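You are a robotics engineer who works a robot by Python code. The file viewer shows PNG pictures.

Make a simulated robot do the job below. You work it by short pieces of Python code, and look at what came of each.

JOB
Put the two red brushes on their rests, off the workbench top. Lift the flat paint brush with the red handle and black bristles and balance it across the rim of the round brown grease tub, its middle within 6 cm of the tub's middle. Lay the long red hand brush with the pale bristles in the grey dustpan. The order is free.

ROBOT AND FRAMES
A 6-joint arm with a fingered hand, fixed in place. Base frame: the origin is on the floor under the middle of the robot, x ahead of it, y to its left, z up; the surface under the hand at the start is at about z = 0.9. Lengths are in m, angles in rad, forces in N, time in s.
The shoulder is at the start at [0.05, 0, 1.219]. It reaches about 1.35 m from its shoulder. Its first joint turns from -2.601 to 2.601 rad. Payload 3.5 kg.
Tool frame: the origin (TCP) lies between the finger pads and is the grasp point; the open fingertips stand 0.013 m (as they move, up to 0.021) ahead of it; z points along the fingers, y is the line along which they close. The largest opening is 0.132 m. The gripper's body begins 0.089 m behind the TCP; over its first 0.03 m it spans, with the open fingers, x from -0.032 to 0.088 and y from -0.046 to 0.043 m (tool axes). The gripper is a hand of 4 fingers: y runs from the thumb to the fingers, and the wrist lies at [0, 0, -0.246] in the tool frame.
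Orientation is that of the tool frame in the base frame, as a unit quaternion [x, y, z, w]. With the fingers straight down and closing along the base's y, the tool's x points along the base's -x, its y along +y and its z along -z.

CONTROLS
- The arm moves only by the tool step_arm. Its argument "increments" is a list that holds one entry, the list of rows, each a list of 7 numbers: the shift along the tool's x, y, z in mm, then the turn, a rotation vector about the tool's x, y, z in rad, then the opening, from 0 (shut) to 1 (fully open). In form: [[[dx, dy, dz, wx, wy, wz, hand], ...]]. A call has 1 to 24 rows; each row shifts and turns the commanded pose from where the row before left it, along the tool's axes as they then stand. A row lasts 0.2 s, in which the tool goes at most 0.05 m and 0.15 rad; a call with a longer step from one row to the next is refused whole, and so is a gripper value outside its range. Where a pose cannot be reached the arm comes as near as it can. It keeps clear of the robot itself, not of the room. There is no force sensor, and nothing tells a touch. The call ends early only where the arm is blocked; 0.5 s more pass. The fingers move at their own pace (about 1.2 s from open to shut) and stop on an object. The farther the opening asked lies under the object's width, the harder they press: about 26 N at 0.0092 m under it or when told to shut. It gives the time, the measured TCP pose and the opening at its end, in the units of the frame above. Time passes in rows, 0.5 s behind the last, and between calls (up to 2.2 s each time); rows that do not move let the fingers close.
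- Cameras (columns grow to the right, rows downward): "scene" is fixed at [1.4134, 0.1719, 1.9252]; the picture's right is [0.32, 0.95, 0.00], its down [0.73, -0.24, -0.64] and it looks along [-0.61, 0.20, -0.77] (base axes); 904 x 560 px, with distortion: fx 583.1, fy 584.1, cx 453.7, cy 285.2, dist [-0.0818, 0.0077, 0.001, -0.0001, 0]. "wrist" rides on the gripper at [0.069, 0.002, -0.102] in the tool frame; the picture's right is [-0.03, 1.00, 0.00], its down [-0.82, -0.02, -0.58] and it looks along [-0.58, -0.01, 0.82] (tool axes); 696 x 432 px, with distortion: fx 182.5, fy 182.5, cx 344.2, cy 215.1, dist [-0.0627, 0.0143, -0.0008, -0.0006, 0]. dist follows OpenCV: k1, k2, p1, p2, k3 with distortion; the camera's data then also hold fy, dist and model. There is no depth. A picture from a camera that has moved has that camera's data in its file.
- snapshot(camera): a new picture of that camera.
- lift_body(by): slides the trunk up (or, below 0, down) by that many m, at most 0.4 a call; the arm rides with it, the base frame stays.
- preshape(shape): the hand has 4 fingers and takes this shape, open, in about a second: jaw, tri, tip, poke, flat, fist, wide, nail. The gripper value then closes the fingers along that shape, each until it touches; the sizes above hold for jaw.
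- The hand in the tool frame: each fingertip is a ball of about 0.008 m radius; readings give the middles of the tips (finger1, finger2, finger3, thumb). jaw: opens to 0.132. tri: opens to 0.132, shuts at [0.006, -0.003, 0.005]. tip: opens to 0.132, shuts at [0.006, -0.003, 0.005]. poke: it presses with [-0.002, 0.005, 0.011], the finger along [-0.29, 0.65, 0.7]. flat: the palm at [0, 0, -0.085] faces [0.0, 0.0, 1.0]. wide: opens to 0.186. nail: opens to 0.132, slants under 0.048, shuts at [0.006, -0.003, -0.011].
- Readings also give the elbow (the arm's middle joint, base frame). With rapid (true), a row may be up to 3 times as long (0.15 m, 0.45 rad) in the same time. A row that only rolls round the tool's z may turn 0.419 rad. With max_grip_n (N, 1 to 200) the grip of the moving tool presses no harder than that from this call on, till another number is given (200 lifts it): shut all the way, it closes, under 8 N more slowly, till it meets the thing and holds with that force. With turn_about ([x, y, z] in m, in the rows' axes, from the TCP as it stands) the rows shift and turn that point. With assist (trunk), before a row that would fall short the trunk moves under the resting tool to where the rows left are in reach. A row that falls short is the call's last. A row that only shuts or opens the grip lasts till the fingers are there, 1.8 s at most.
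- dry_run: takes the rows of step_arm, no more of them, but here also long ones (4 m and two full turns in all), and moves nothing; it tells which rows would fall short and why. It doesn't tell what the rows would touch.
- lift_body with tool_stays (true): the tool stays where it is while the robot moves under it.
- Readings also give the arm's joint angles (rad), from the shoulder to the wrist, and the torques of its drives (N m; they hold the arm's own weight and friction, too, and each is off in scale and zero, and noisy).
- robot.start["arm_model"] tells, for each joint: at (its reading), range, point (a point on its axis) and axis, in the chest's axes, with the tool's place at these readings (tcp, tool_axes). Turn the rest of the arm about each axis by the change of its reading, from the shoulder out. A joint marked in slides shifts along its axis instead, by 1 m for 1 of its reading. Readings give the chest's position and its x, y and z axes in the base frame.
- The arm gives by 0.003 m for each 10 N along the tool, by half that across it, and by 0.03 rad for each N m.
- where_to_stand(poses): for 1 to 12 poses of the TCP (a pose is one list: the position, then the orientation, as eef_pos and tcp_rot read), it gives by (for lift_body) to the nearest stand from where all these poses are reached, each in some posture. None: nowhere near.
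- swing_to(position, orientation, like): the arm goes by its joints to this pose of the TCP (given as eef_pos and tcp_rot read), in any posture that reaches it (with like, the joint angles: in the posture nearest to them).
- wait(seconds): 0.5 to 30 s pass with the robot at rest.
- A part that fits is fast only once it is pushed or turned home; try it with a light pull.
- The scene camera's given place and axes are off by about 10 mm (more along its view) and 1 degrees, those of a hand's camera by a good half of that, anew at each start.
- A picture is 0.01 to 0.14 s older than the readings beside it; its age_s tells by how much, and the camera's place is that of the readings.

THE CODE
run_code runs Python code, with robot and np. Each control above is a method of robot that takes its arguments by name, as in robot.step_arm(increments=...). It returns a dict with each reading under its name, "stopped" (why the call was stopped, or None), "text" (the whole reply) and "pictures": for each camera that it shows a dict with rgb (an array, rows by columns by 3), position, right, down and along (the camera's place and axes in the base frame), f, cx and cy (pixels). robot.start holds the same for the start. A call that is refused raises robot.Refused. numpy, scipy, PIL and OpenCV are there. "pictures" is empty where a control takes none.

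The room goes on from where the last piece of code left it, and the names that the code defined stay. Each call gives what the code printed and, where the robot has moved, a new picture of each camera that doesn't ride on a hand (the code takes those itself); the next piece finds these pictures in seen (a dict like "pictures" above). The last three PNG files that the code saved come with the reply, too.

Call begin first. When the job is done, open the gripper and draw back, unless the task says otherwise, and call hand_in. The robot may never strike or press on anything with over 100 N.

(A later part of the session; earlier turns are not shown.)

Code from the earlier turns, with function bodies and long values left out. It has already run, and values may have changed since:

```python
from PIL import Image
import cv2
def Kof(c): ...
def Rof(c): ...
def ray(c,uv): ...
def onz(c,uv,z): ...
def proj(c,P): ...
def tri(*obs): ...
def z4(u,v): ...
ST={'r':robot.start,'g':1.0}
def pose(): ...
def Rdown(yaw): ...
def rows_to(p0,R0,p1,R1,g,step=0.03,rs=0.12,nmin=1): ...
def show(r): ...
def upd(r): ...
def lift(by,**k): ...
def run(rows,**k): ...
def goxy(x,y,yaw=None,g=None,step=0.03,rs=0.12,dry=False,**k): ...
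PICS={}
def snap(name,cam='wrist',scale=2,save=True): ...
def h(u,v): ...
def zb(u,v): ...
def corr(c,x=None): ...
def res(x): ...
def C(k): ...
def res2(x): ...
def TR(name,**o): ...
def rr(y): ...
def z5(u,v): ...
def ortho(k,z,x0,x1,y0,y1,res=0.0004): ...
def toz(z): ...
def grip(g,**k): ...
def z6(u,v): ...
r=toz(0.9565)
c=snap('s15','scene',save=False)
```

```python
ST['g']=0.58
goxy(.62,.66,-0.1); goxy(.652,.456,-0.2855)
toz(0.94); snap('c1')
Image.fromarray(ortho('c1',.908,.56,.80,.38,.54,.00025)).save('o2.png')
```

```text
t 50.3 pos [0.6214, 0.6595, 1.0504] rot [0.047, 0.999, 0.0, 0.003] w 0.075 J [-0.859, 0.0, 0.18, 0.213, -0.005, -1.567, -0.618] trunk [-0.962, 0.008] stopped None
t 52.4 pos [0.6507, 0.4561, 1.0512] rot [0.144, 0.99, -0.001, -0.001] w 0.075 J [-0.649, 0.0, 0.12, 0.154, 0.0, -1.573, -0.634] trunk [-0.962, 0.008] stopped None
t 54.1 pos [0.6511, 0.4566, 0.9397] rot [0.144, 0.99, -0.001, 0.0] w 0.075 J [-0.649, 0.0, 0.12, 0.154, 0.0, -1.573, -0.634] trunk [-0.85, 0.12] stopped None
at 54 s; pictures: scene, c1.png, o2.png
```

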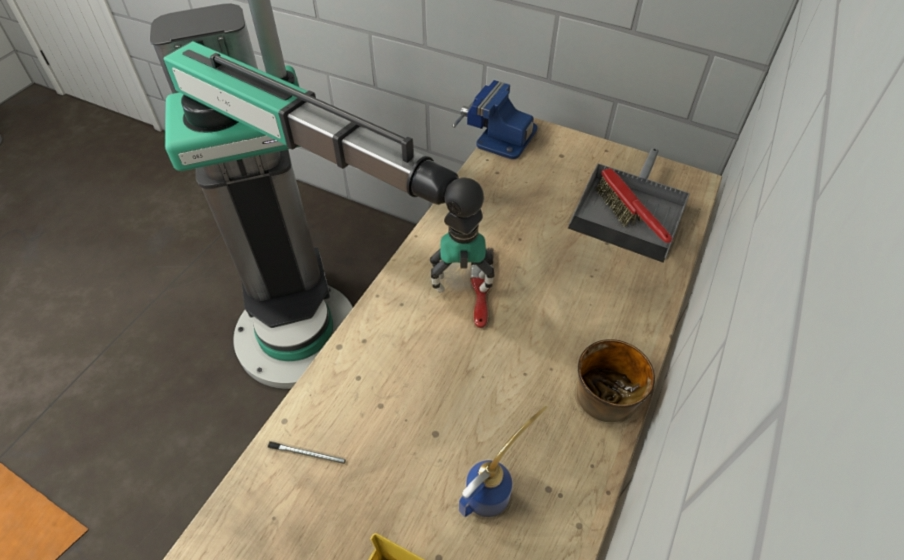

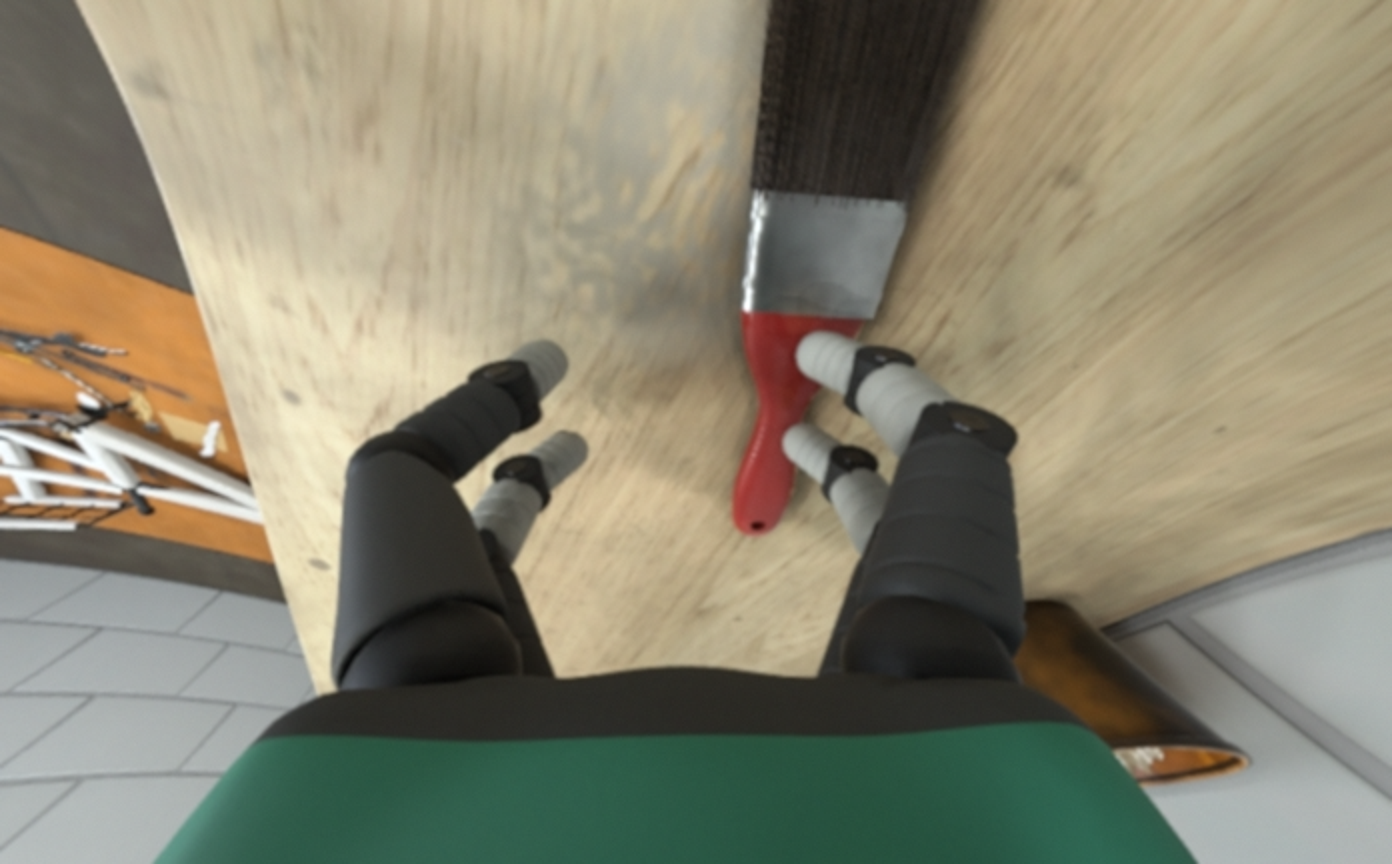

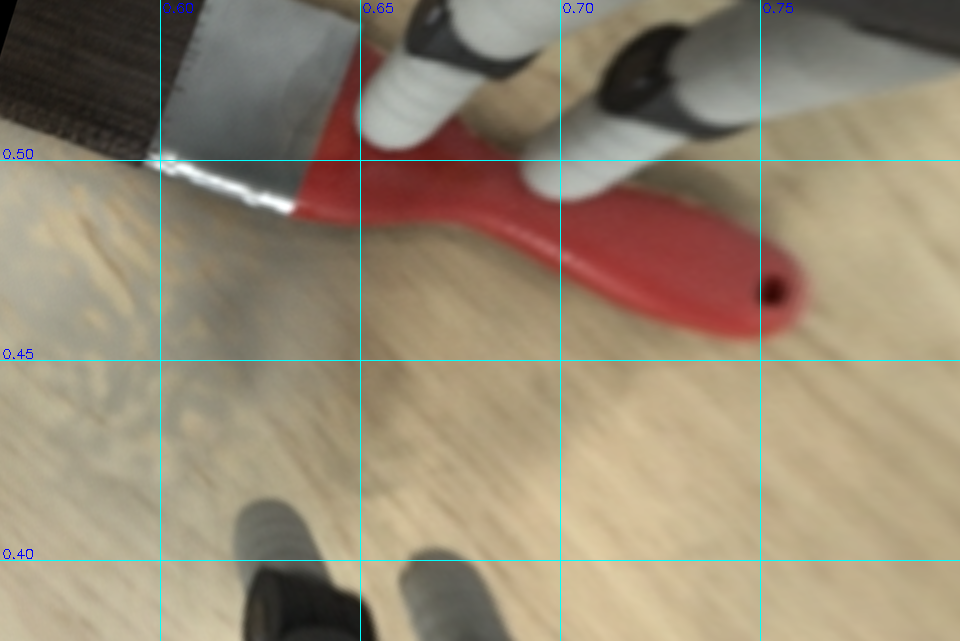

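```python
snap('s16','scene',save=False)
toz(1.0); snap('c2'); upd(robot.wait(seconds=2)); snap('c3',save=False); snap('s17','scene',save=False)
print('wrist diff',np.abs(cv2.GaussianBlur(PICS['c2']['rgb'].astype('f4'),(5,5),0)-cv2.GaussianBlur(PICS['c3']['rgb'].astype('f4'),(5,5),0)).max())
d=np.abs(cv2.GaussianBlur(PICS['s17']['rgb'].astype('f4'),(3,3),0)-cv2.GaussianBlur(PICS['s15']['rgb'].astype('f4'),(3,3),0)).max(2)
Image.fromarray(np.clip(d*4,0,255).astype('u1')).save('d.png')
Image.fromarray(ortho('c3',.909,.52,.80,.42,.60,.00025)).save('o2.png')
```

```text
t 55.2 pos [0.6502, 0.4574, 0.9994] rot [0.144, 0.99, -0.001, 0.0] w 0.075 J [-0.649, 0.0, 0.12, 0.154, 0.0, -1.573, -0.634] trunk [-0.911, 0.059] stopped None
wrist diff 73.27344
at 57 s; pictures: scene, c2.png, d.png, o2.png
```

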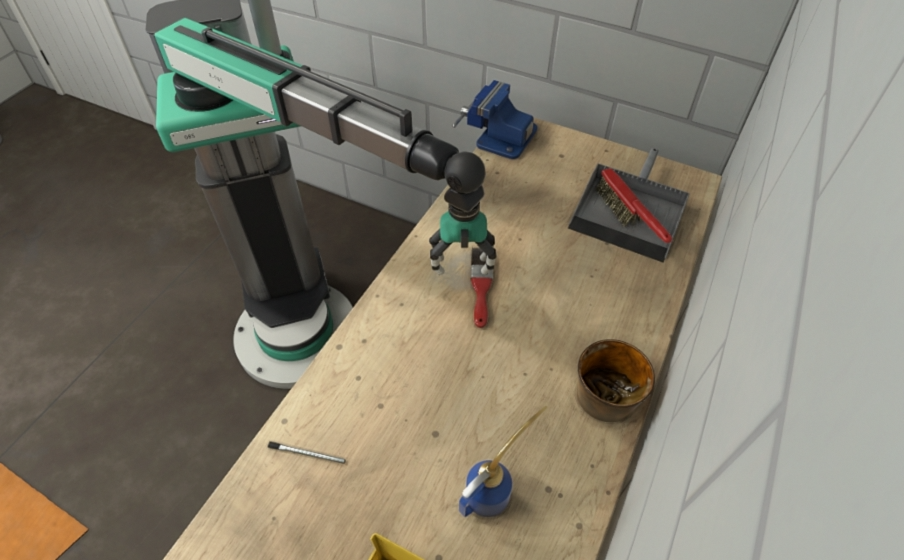

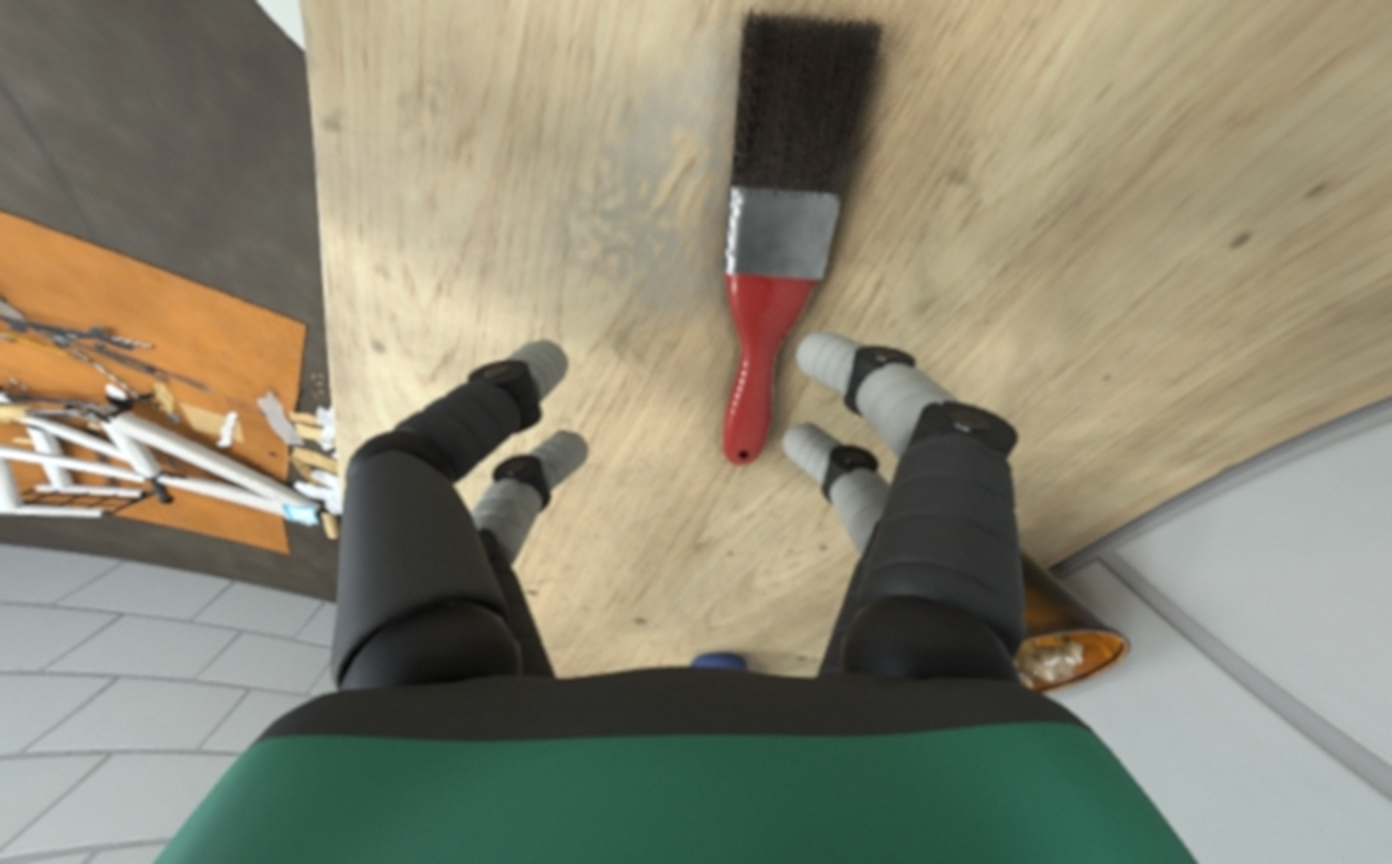

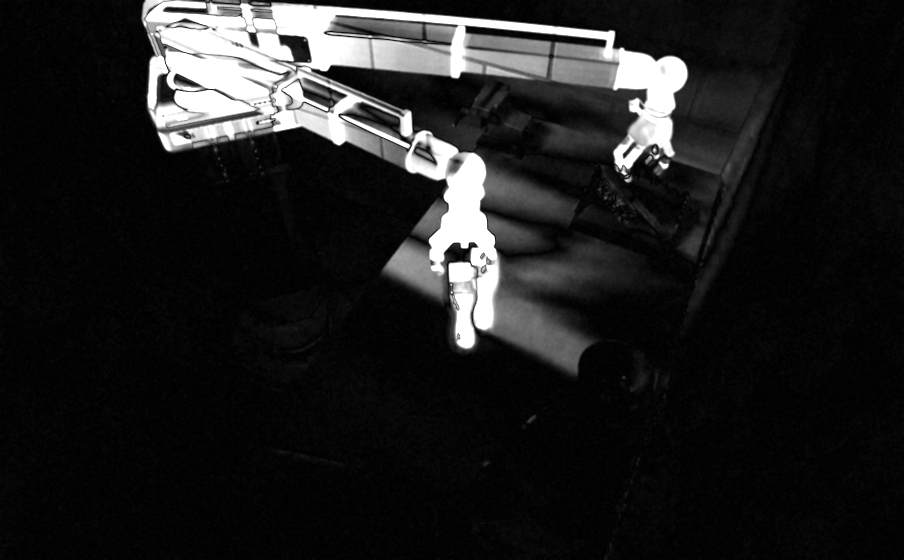

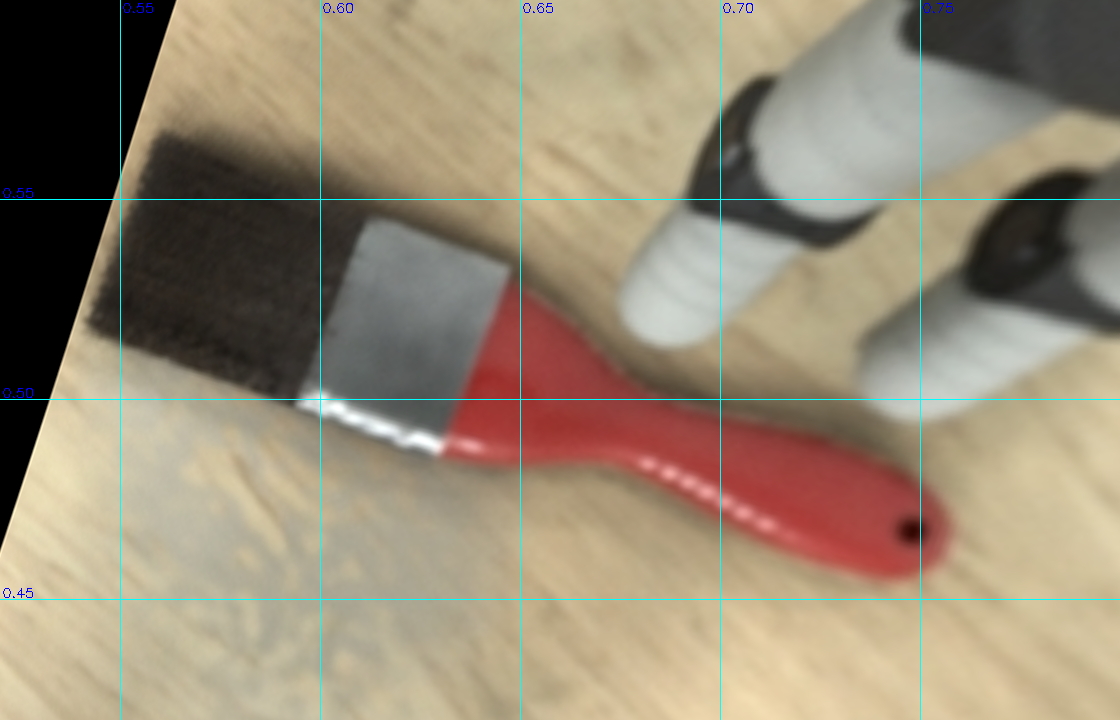

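```python
goxy(.6212,.5158,-0.369,step=.02)
toz(0.935); upd(robot.wait(seconds=.5)); snap('c4')
Image.fromarray(ortho('c4',.909,.52,.80,.42,.60,.00025)).save('o2.png')
```

```text
t 58.4 pos [0.6191, 0.5159, 0.9982] rot [0.184, 0.983, -0.003, 0.001] w 0.075 J [-0.737, 0.0, 0.129, 0.161, -0.005, -1.574, -0.463] trunk [-0.911, 0.059] stopped None
t 59.4 pos [0.6199, 0.515, 0.9355] rot [0.183, 0.983, -0.003, 0.001] w 0.075 J [-0.737, 0.0, 0.129, 0.161, -0.003, -1.574, -0.464] trunk [-0.848, 0.122] stopped None
at 60 s; pictures: scene, c4.png, o2.png
```

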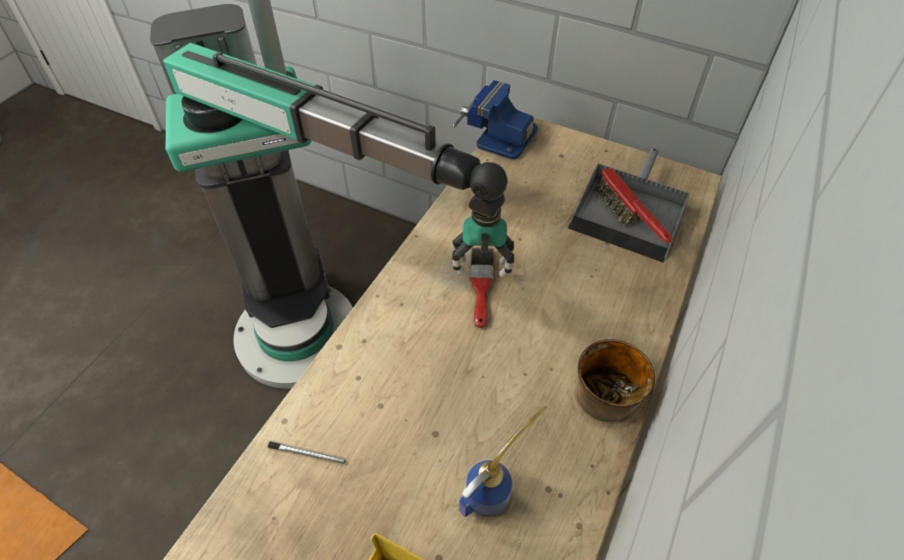

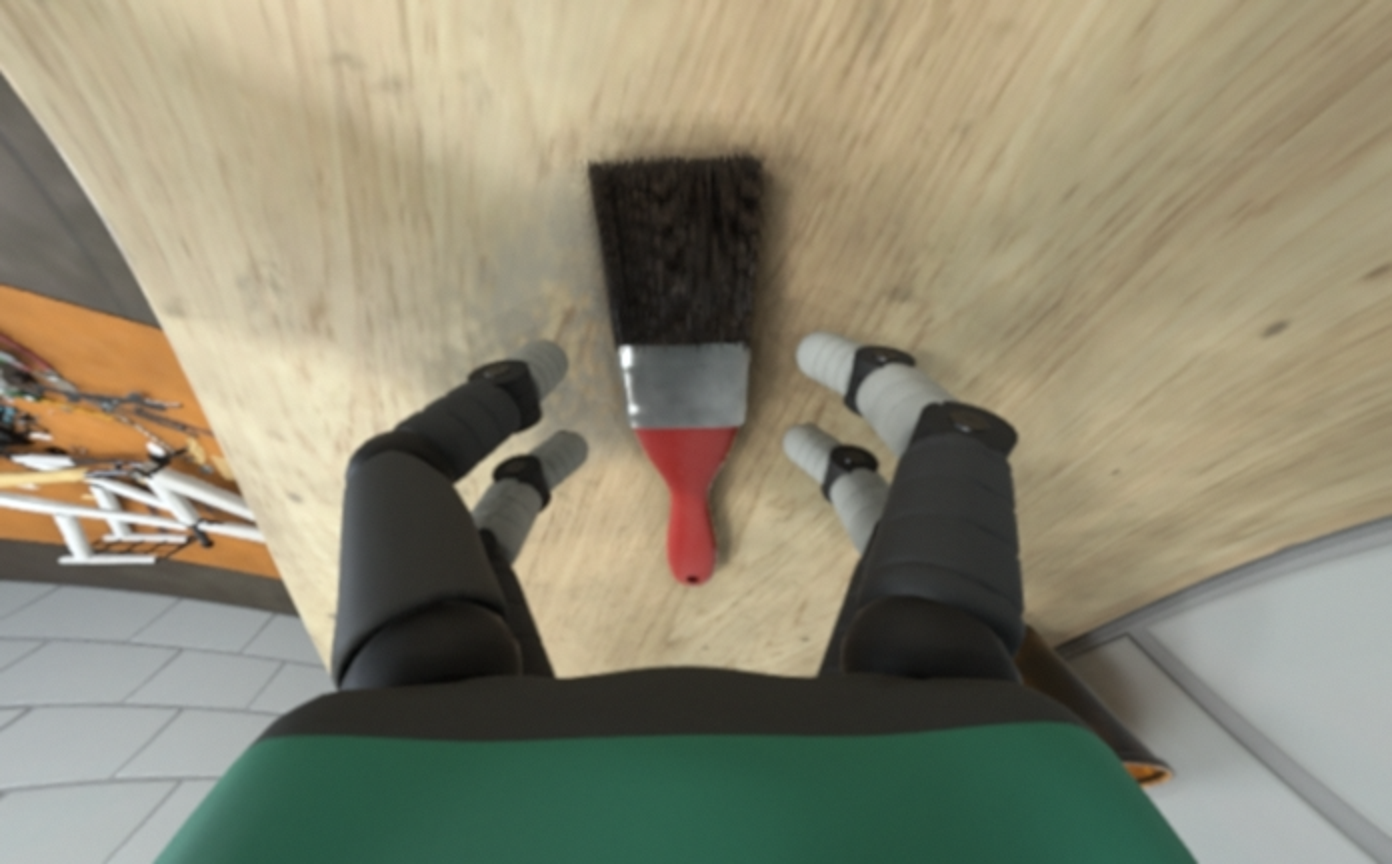

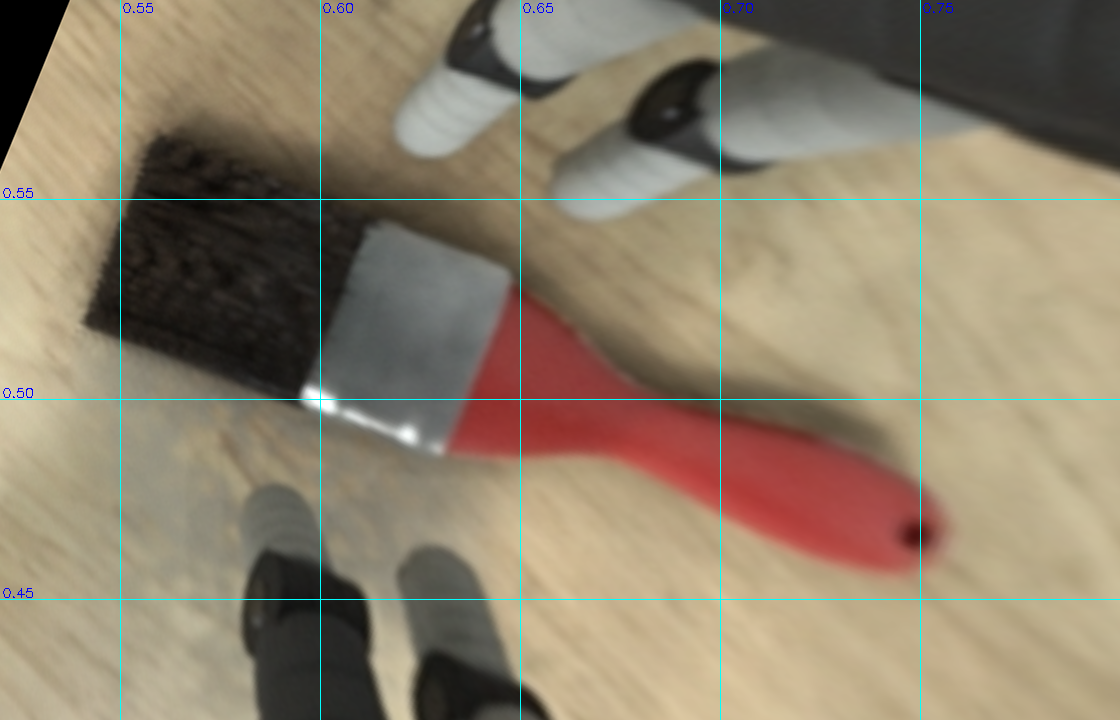

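```python
r=lift(-0.0245); print(r['joint torques'])
upd(robot.wait(seconds=.5)); snap('c5')
grip(0.0,max_grip_n=12)
snap('c6'); c=snap('s18','scene',save=False)
Image.fromarray(c['rgb'][200:340,420:560]).resize((980,980),Image.BICUBIC).save('s.png')
```

```text
t 61.0 pos [0.6202, 0.515, 0.9137] rot [0.183, 0.983, 0.001, 0.003] w 0.0749 J [-0.737, 0.0, 0.127, 0.161, -0.003, -1.566, -0.464] trunk [-0.823, 0.147] stopped None
[-0.76, 0.03, -0.51, -0.54, 0.17, -0.48, 0.03]
t 62.4 pos [0.6201, 0.5146, 0.9139] rot [0.183, 0.983, 0.0, 0.002] w 0.0707 J [-0.735, 0.0, 0.129, 0.161, -0.002, -1.569, -0.464] trunk [-0.823, 0.147] stopped None
[[0.0172, 0.0478, 0.0048], [-0.0188, 0.0468, 0.0048], [-0.0178, -0.0451, 0.0044], [0.0181, -0.0407, 0.0051]]
at 62 s; pictures: scene, c5.png, c6.png, s.png
```

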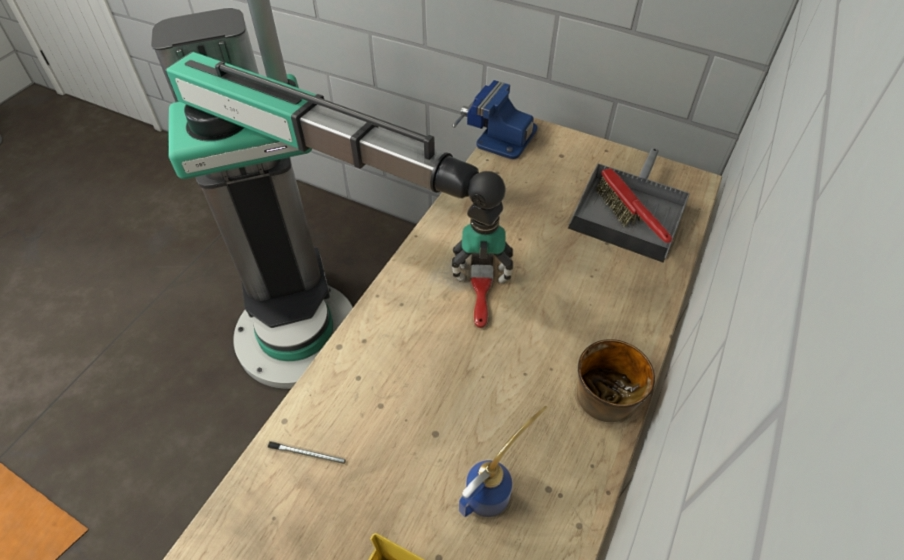

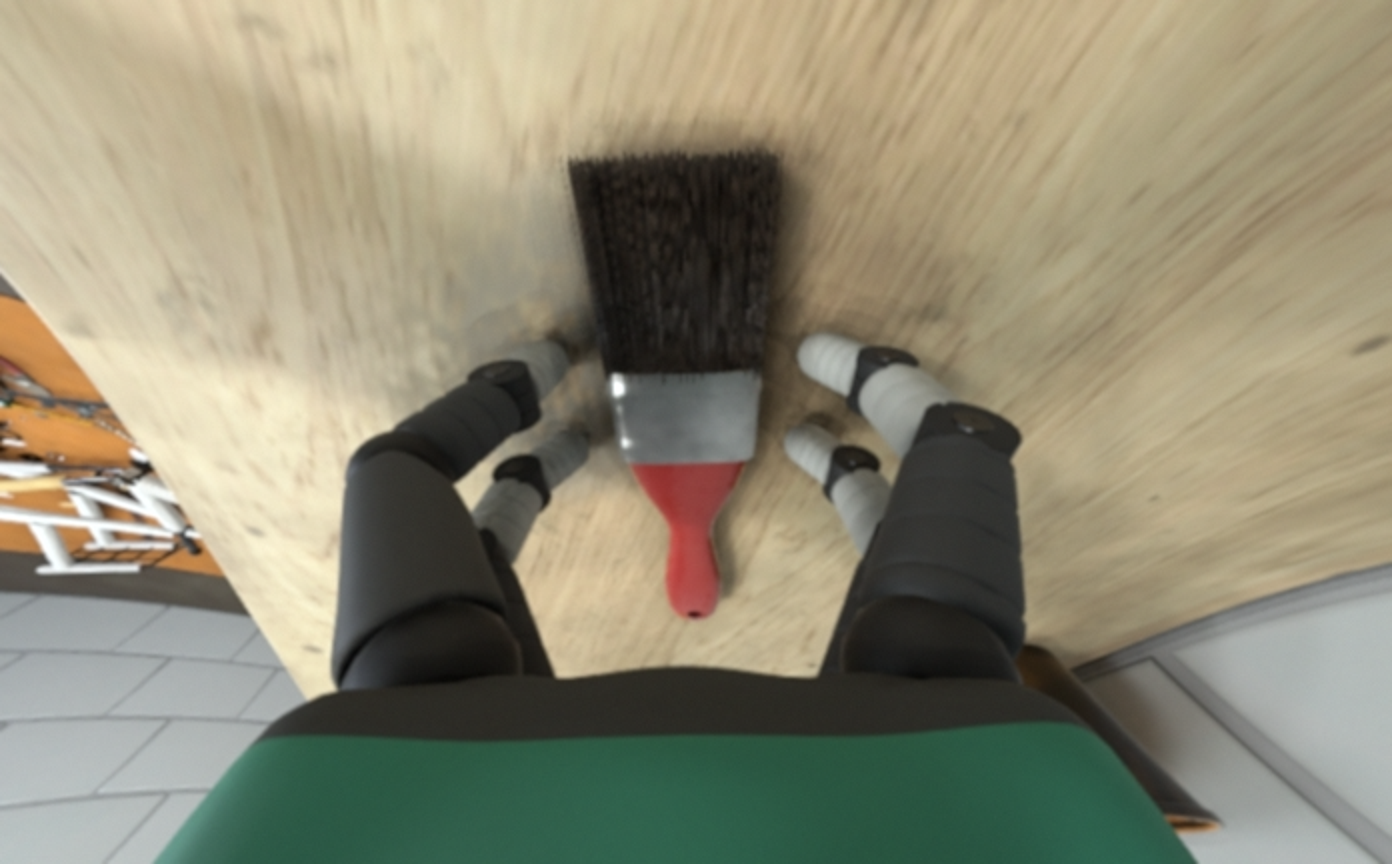

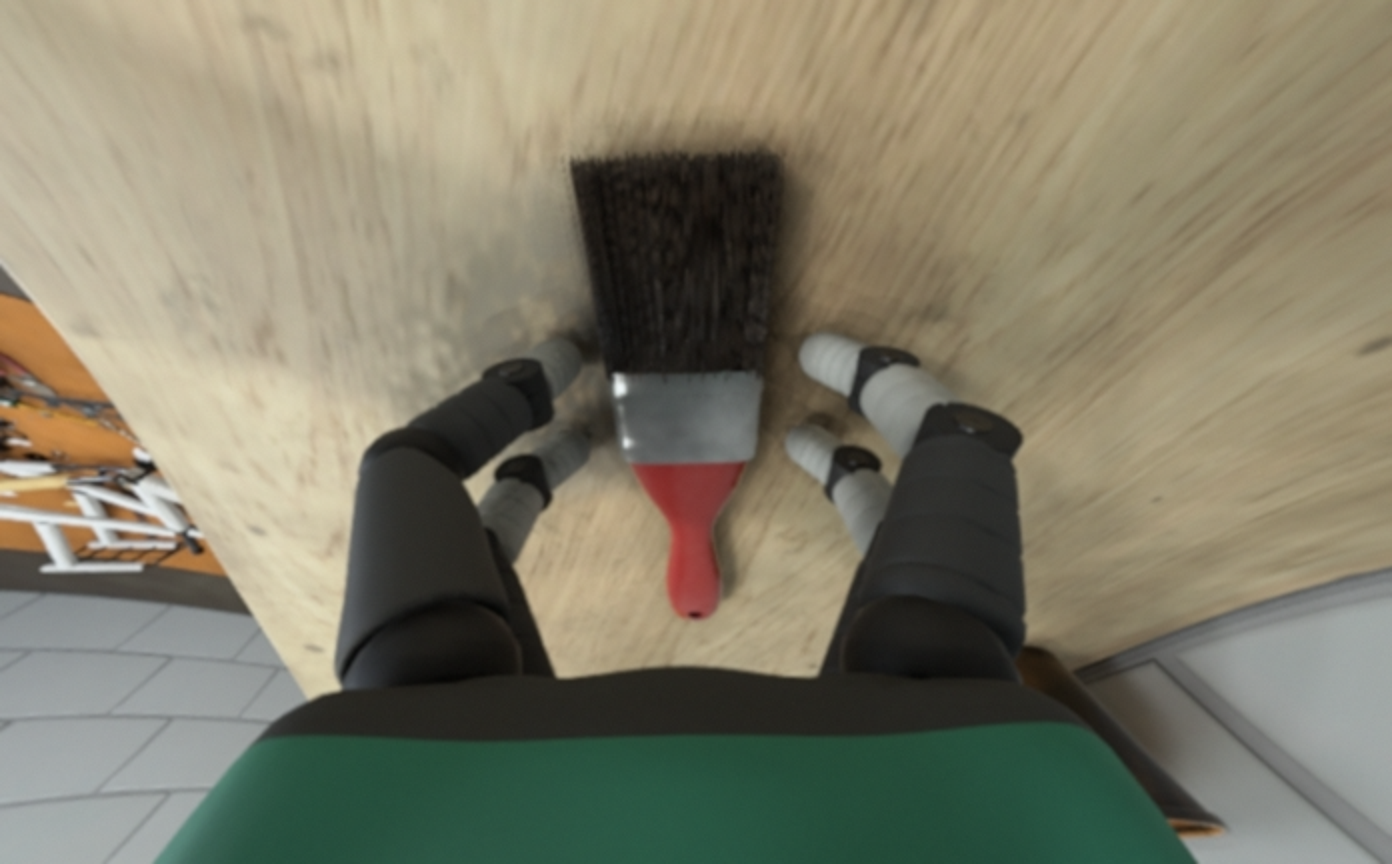

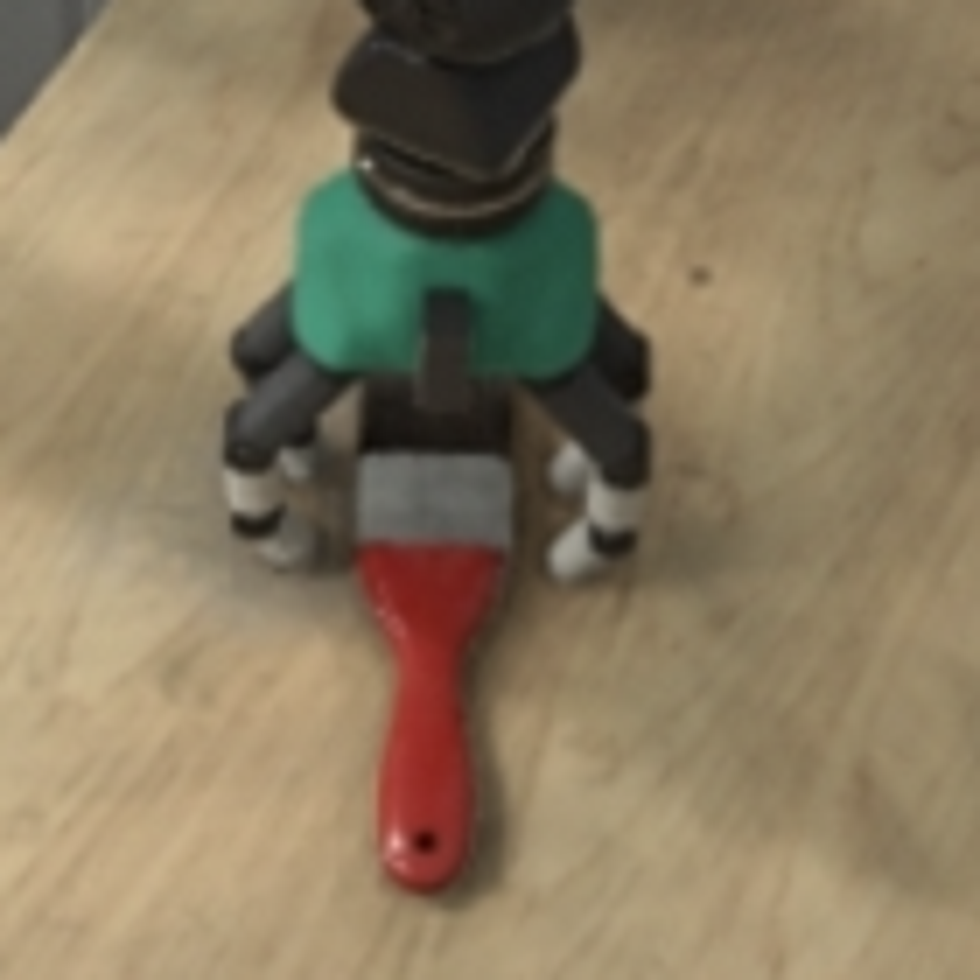

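```python
ST['g']=0.58
r=lift(0.008)
grip(0.55)
p,R=pose()
goxy(.6222,.5150,-0.369,step=.005)
r=lift(-(-r['trunk travel left (down, up)'][0]-0.8262)); print(r['joint torques'])
r=upd(robot.wait(seconds=.5)); show(r); print(r['joint torques']); snap('c7')
```

```text
t 63.2 pos [0.6195, 0.5156, 0.9217] rot [0.184, 0.983, 0.0, -0.001] w 0.0606 J [-0.735, 0.0, 0.129, 0.161, 0.002, -1.571, -0.466] trunk [-0.831, 0.139] stopped None
t 64.3 pos [0.6196, 0.5156, 0.9217] rot [0.184, 0.983, 0.0, -0.001] w 0.072 J [-0.735, 0.0, 0.129, 0.161, 0.002, -1.571, -0.466] trunk [-0.831, 0.139] stopped None
[[0.0186, 0.0434, 0.0058], [-0.0178, 0.0439, 0.0061], [-0.0181, -0.044, 0.0051], [0.0177, -0.0435, 0.0051]]
t 64.8 pos [0.6225, 0.5148, 0.9191] rot [0.184, 0.983, 0.0, -0.001] w 0.0721 J [-0.731, 0.0, 0.129, 0.161, 0.002, -1.571, -0.469] trunk [-0.831, 0.139] stopped None
t 65.5 pos [0.6225, 0.5149, 0.9157] rot [0.184, 0.983, 0.0, -0.001] w 0.0721 J [-0.731, 0.0, 0.129, 0.161, 0.002, -1.571, -0.469] trunk [-0.826, 0.144] stopped None
[0.03, 0.02, -0.02, -0.14, 0.04, 0.03, -0.01]
t 66.0 pos [0.6226, 0.5149, 0.9158] rot [0.184, 0.983, 0.0, -0.001] w 0.0724 J [-0.731, 0.0, 0.129, 0.161, 0.002, -1.571, -0.469] trunk [-0.826, 0.144] stopped None
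[0.18, 0.03, 0.16, 0.25, 0.01, -0.06, -0.02]
at 66 s; pictures: scene, c7.png
```

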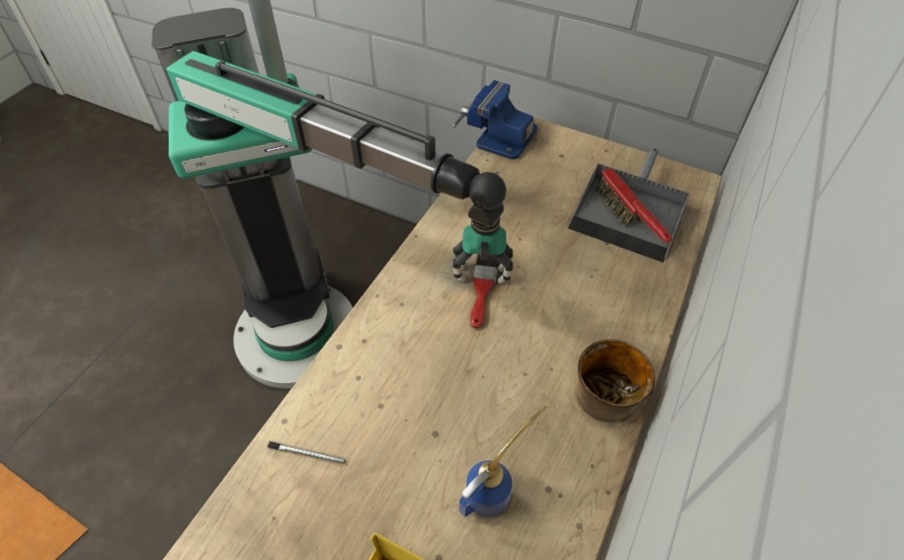

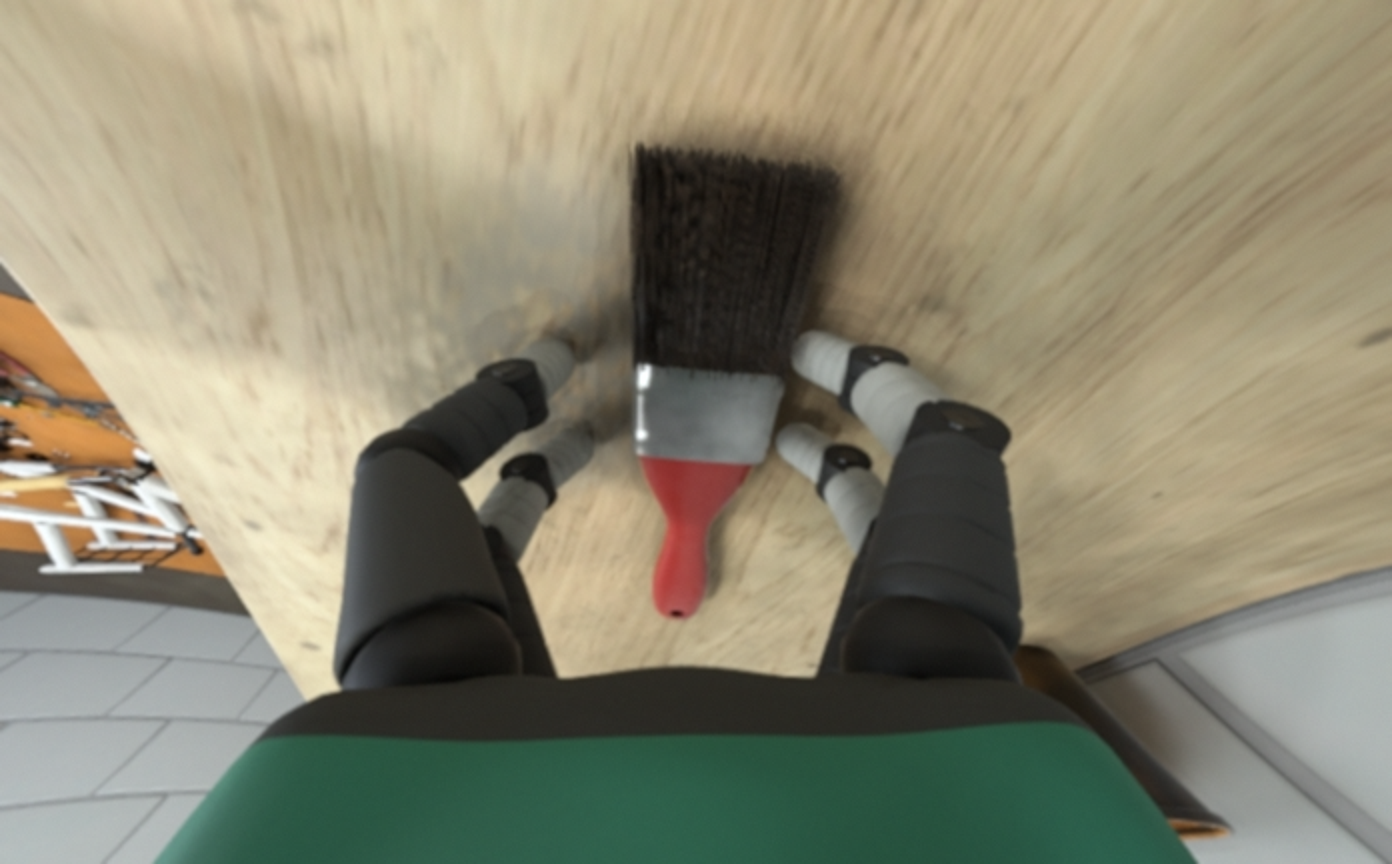

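```python
c=C('c7')
cs=np.array([onz(c,h(*uv),.911) for uv in [(635,364),(784,377),(762,464),(637,456)]])
tip=(onz(c,h(636,146),.909)+onz(c,h(840,172),.909))/2; hole=onz(c,h(677,612),.914)
cen=cs.mean(0); ya=np.arctan2(hole[1]-tip[1],hole[0]-tip[0]); print(cs,cen,tip,hole,ya)
lift(0.02)
goxy(cen[0],cen[1],ya,step=.005)
r=lift(-0.0205); r=upd(robot.wait(seconds=.5)); show(r); print(r['joint torques']); snap('c8')
```

```text
[[0.6003 0.5091 0.911 ]
 [0.6237 0.552  0.911 ]
 [0.6571 0.5347 0.911 ]
 [0.6343 0.4921 0.911 ]] [0.6288 0.522  0.911 ] [0.5619 0.5579 0.909 ] [0.7402 0.4616 0.914 ] -0.49526670055065963
t 66.8 pos [0.6232, 0.5156, 0.9362] rot [0.184, 0.983, 0.0, -0.001] w 0.0724 J [-0.731, 0.0, 0.129, 0.161, 0.002, -1.571, -0.469] trunk [-0.846, 0.124] stopped None
t 67.6 pos [0.6282, 0.5226, 0.9353] rot [0.243, 0.97, 0.0, 0.004] w 0.0724 J [-0.737, 0.0, 0.133, 0.166, -0.005, -1.567, -0.342] trunk [-0.846, 0.124] stopped None
t 68.3 pos [0.6294, 0.5217, 0.9145] rot [0.243, 0.97, 0.001, 0.004] w 0.0724 J [-0.735, 0.0, 0.133, 0.164, -0.005, -1.566, -0.344] trunk [-0.826, 0.144] stopped None
t 68.8 pos [0.6295, 0.5218, 0.9145] rot [0.243, 0.97, 0.001, 0.004] w 0.0719 J [-0.735, 0.0, 0.133, 0.164, -0.005, -1.566, -0.346] trunk [-0.826, 0.144] stopped None
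[0.0, 0.03, -0.01, -0.04, 0.04, -0.06, -0.02]
at 69 s; pictures: scene, c8.png
```

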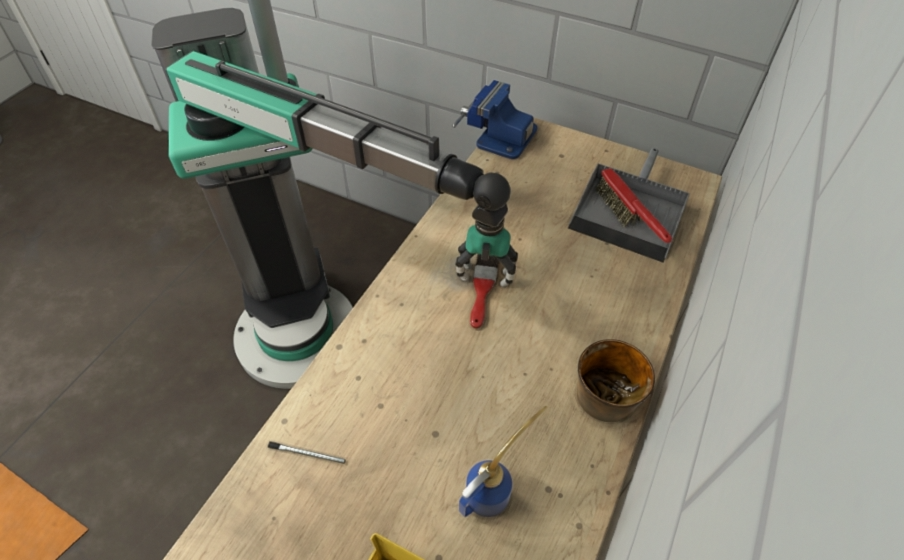

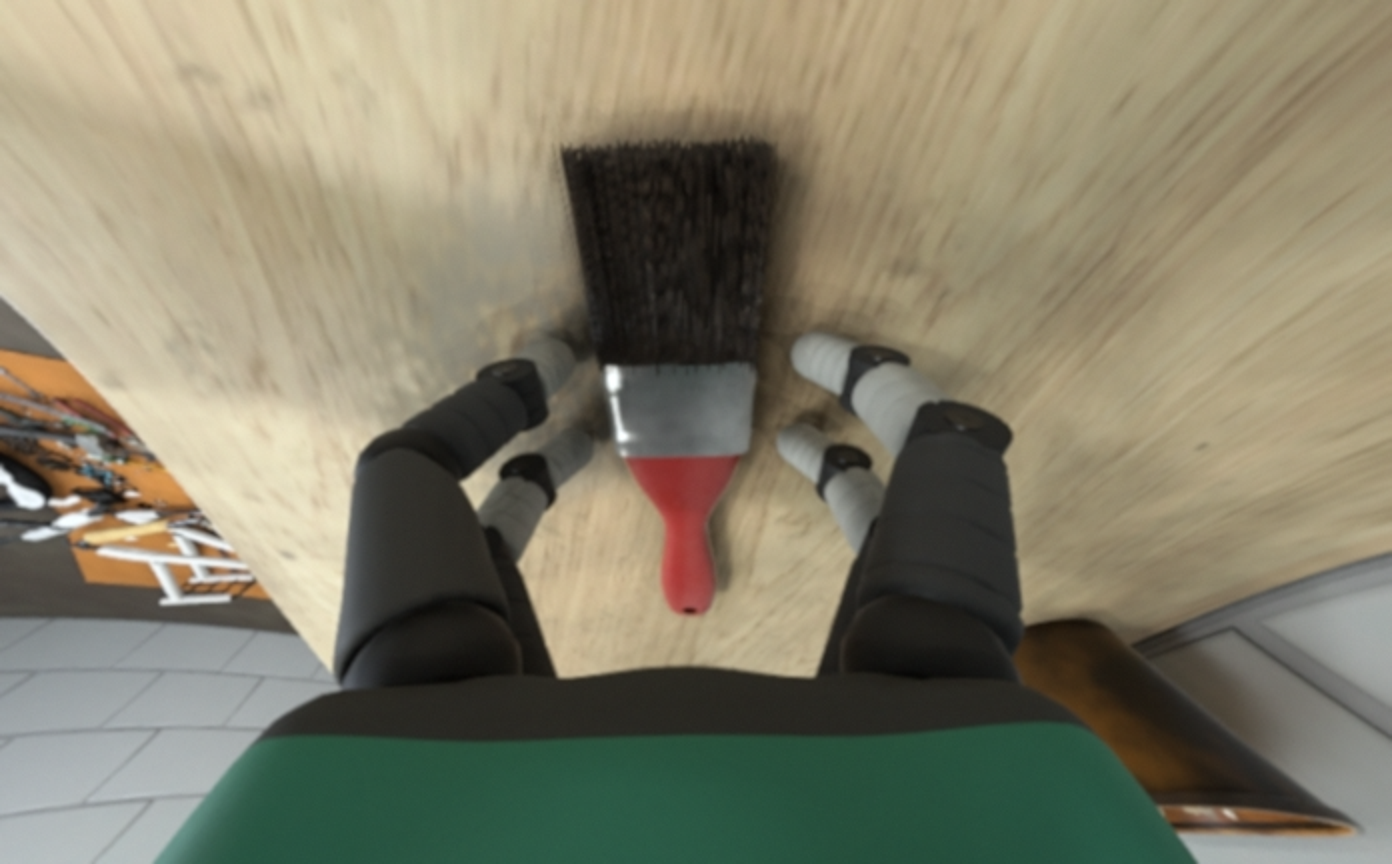

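```python
grip(0.0,max_grip_n=12)
r=upd(robot.wait(seconds=.5)); show(r); print(r['fingertips'],r['joint torques'])
snap('c9'); c=snap('s19','scene',save=False)
Image.fromarray(c['rgb'][200:340,420:560]).resize((980,980),Image.BICUBIC).save('s.png')
```

```text
t 70.3 pos [0.6294, 0.5218, 0.9145] rot [0.243, 0.97, 0.001, 0.004] w 0.0467 J [-0.735, 0.0, 0.133, 0.164, -0.005, -1.566, -0.344] trunk [-0.826, 0.144] stopped None
[[0.0182, 0.0349, 0.0052], [-0.0185, 0.0324, 0.005], [-0.0179, -0.0316, 0.0051], [0.018, -0.0295, 0.0049]]
t 70.8 pos [0.6295, 0.5218, 0.9143] rot [0.243, 0.97, 0.0, 0.003] w 0.0433 J [-0.735, 0.0, 0.133, 0.164, -0.005, -1.567, -0.346] trunk [-0.826, 0.144] stopped None
[[0.0181, 0.0338, 0.0049], [-0.018, 0.0311, 0.0049], [-0.0179, -0.0291, 0.0054], [0.0184, -0.0277, 0.005]] [-0.02, 0.04, 0.29, 0.22, 0.03, -0.05, -0.01]
at 71 s; pictures: scene, c9.png, s.png
```

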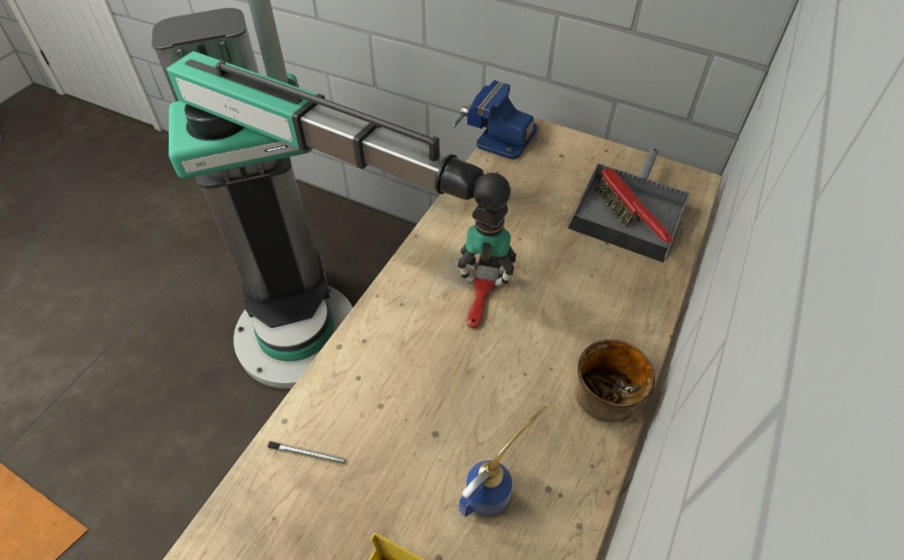

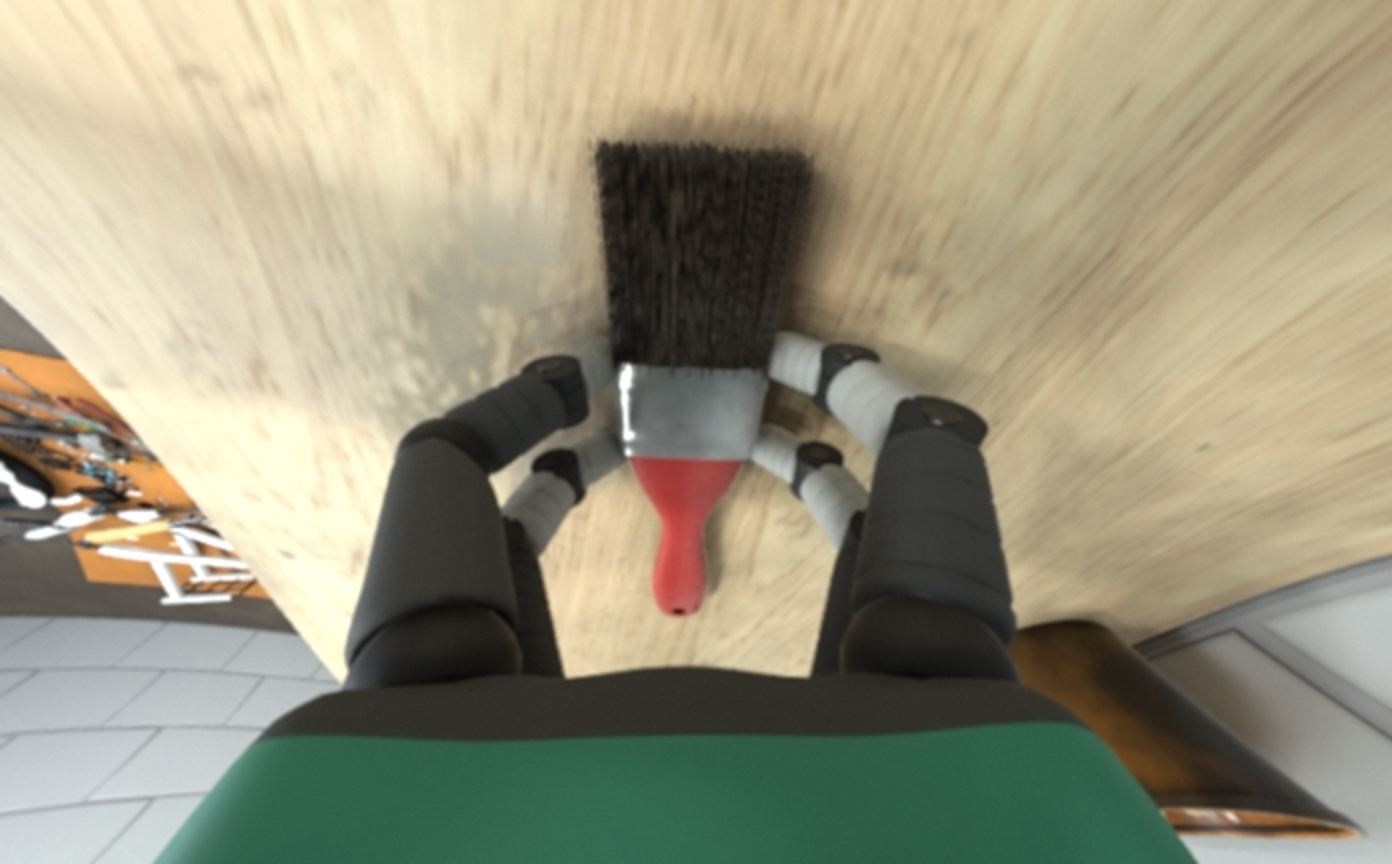

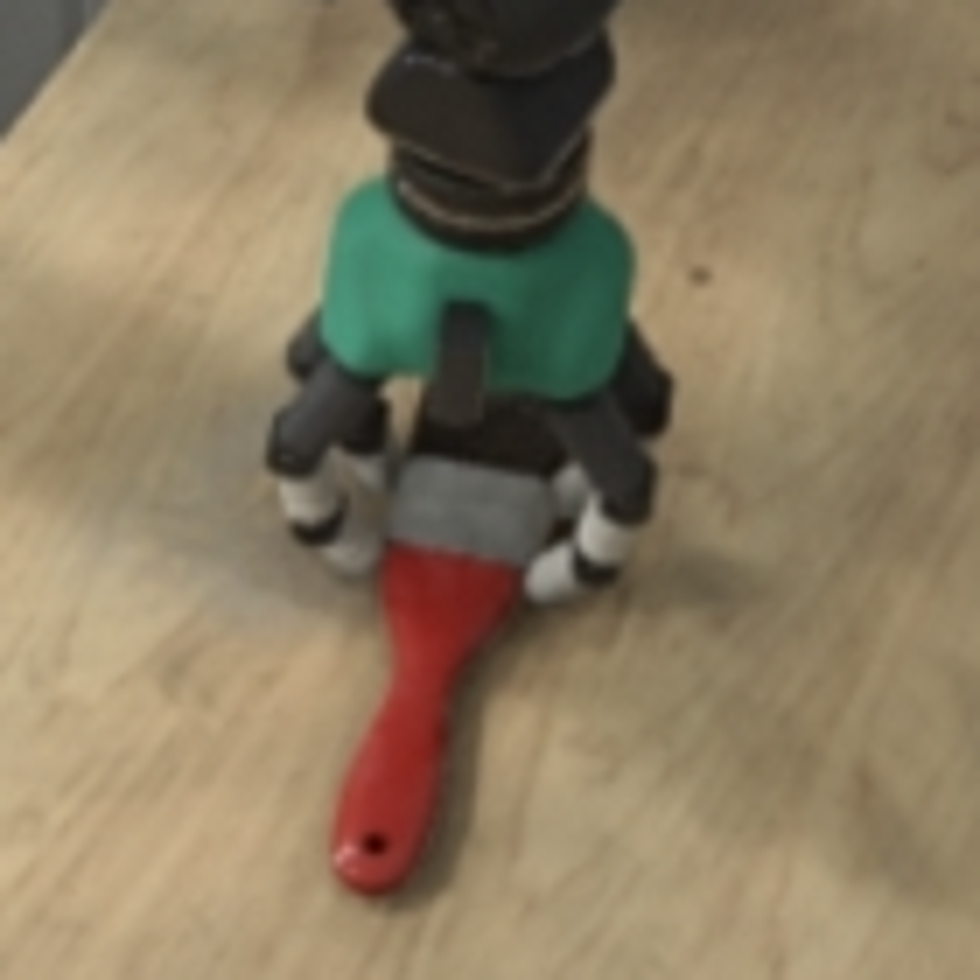

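```python
lift(0.008); r=lift(0.015); r=upd(robot.wait(seconds=1)); show(r); print(r['fingertips'])
snap('c10'); c=snap('s20','scene',save=False)
Image.fromarray(c['rgb'][200:340,420:560]).resize((980,980),Image.BICUBIC).save('s.png')
```

```text
t 71.5 pos [0.6282, 0.521, 0.9223] rot [0.243, 0.97, 0.0, 0.003] w 0.0433 J [-0.735, 0.0, 0.133, 0.166, -0.005, -1.567, -0.344] trunk [-0.834, 0.136] stopped None
t 72.3 pos [0.6288, 0.5213, 0.9366] rot [0.243, 0.97, 0.0, 0.003] w 0.0433 J [-0.735, 0.0, 0.133, 0.166, -0.005, -1.567, -0.344] trunk [-0.849, 0.121] stopped None
t 73.3 pos [0.6287, 0.5212, 0.9366] rot [0.243, 0.97, 0.0, 0.003] w 0.0433 J [-0.735, 0.0, 0.133, 0.166, -0.005, -1.567, -0.344] trunk [-0.849, 0.121] stopped None
[[0.0181, 0.0338, 0.0049], [-0.018, 0.0311, 0.0049], [-0.0179, -0.0291, 0.0054], [0.0184, -0.0277, 0.005]]
at 73 s; pictures: scene, c10.png, s.png
```

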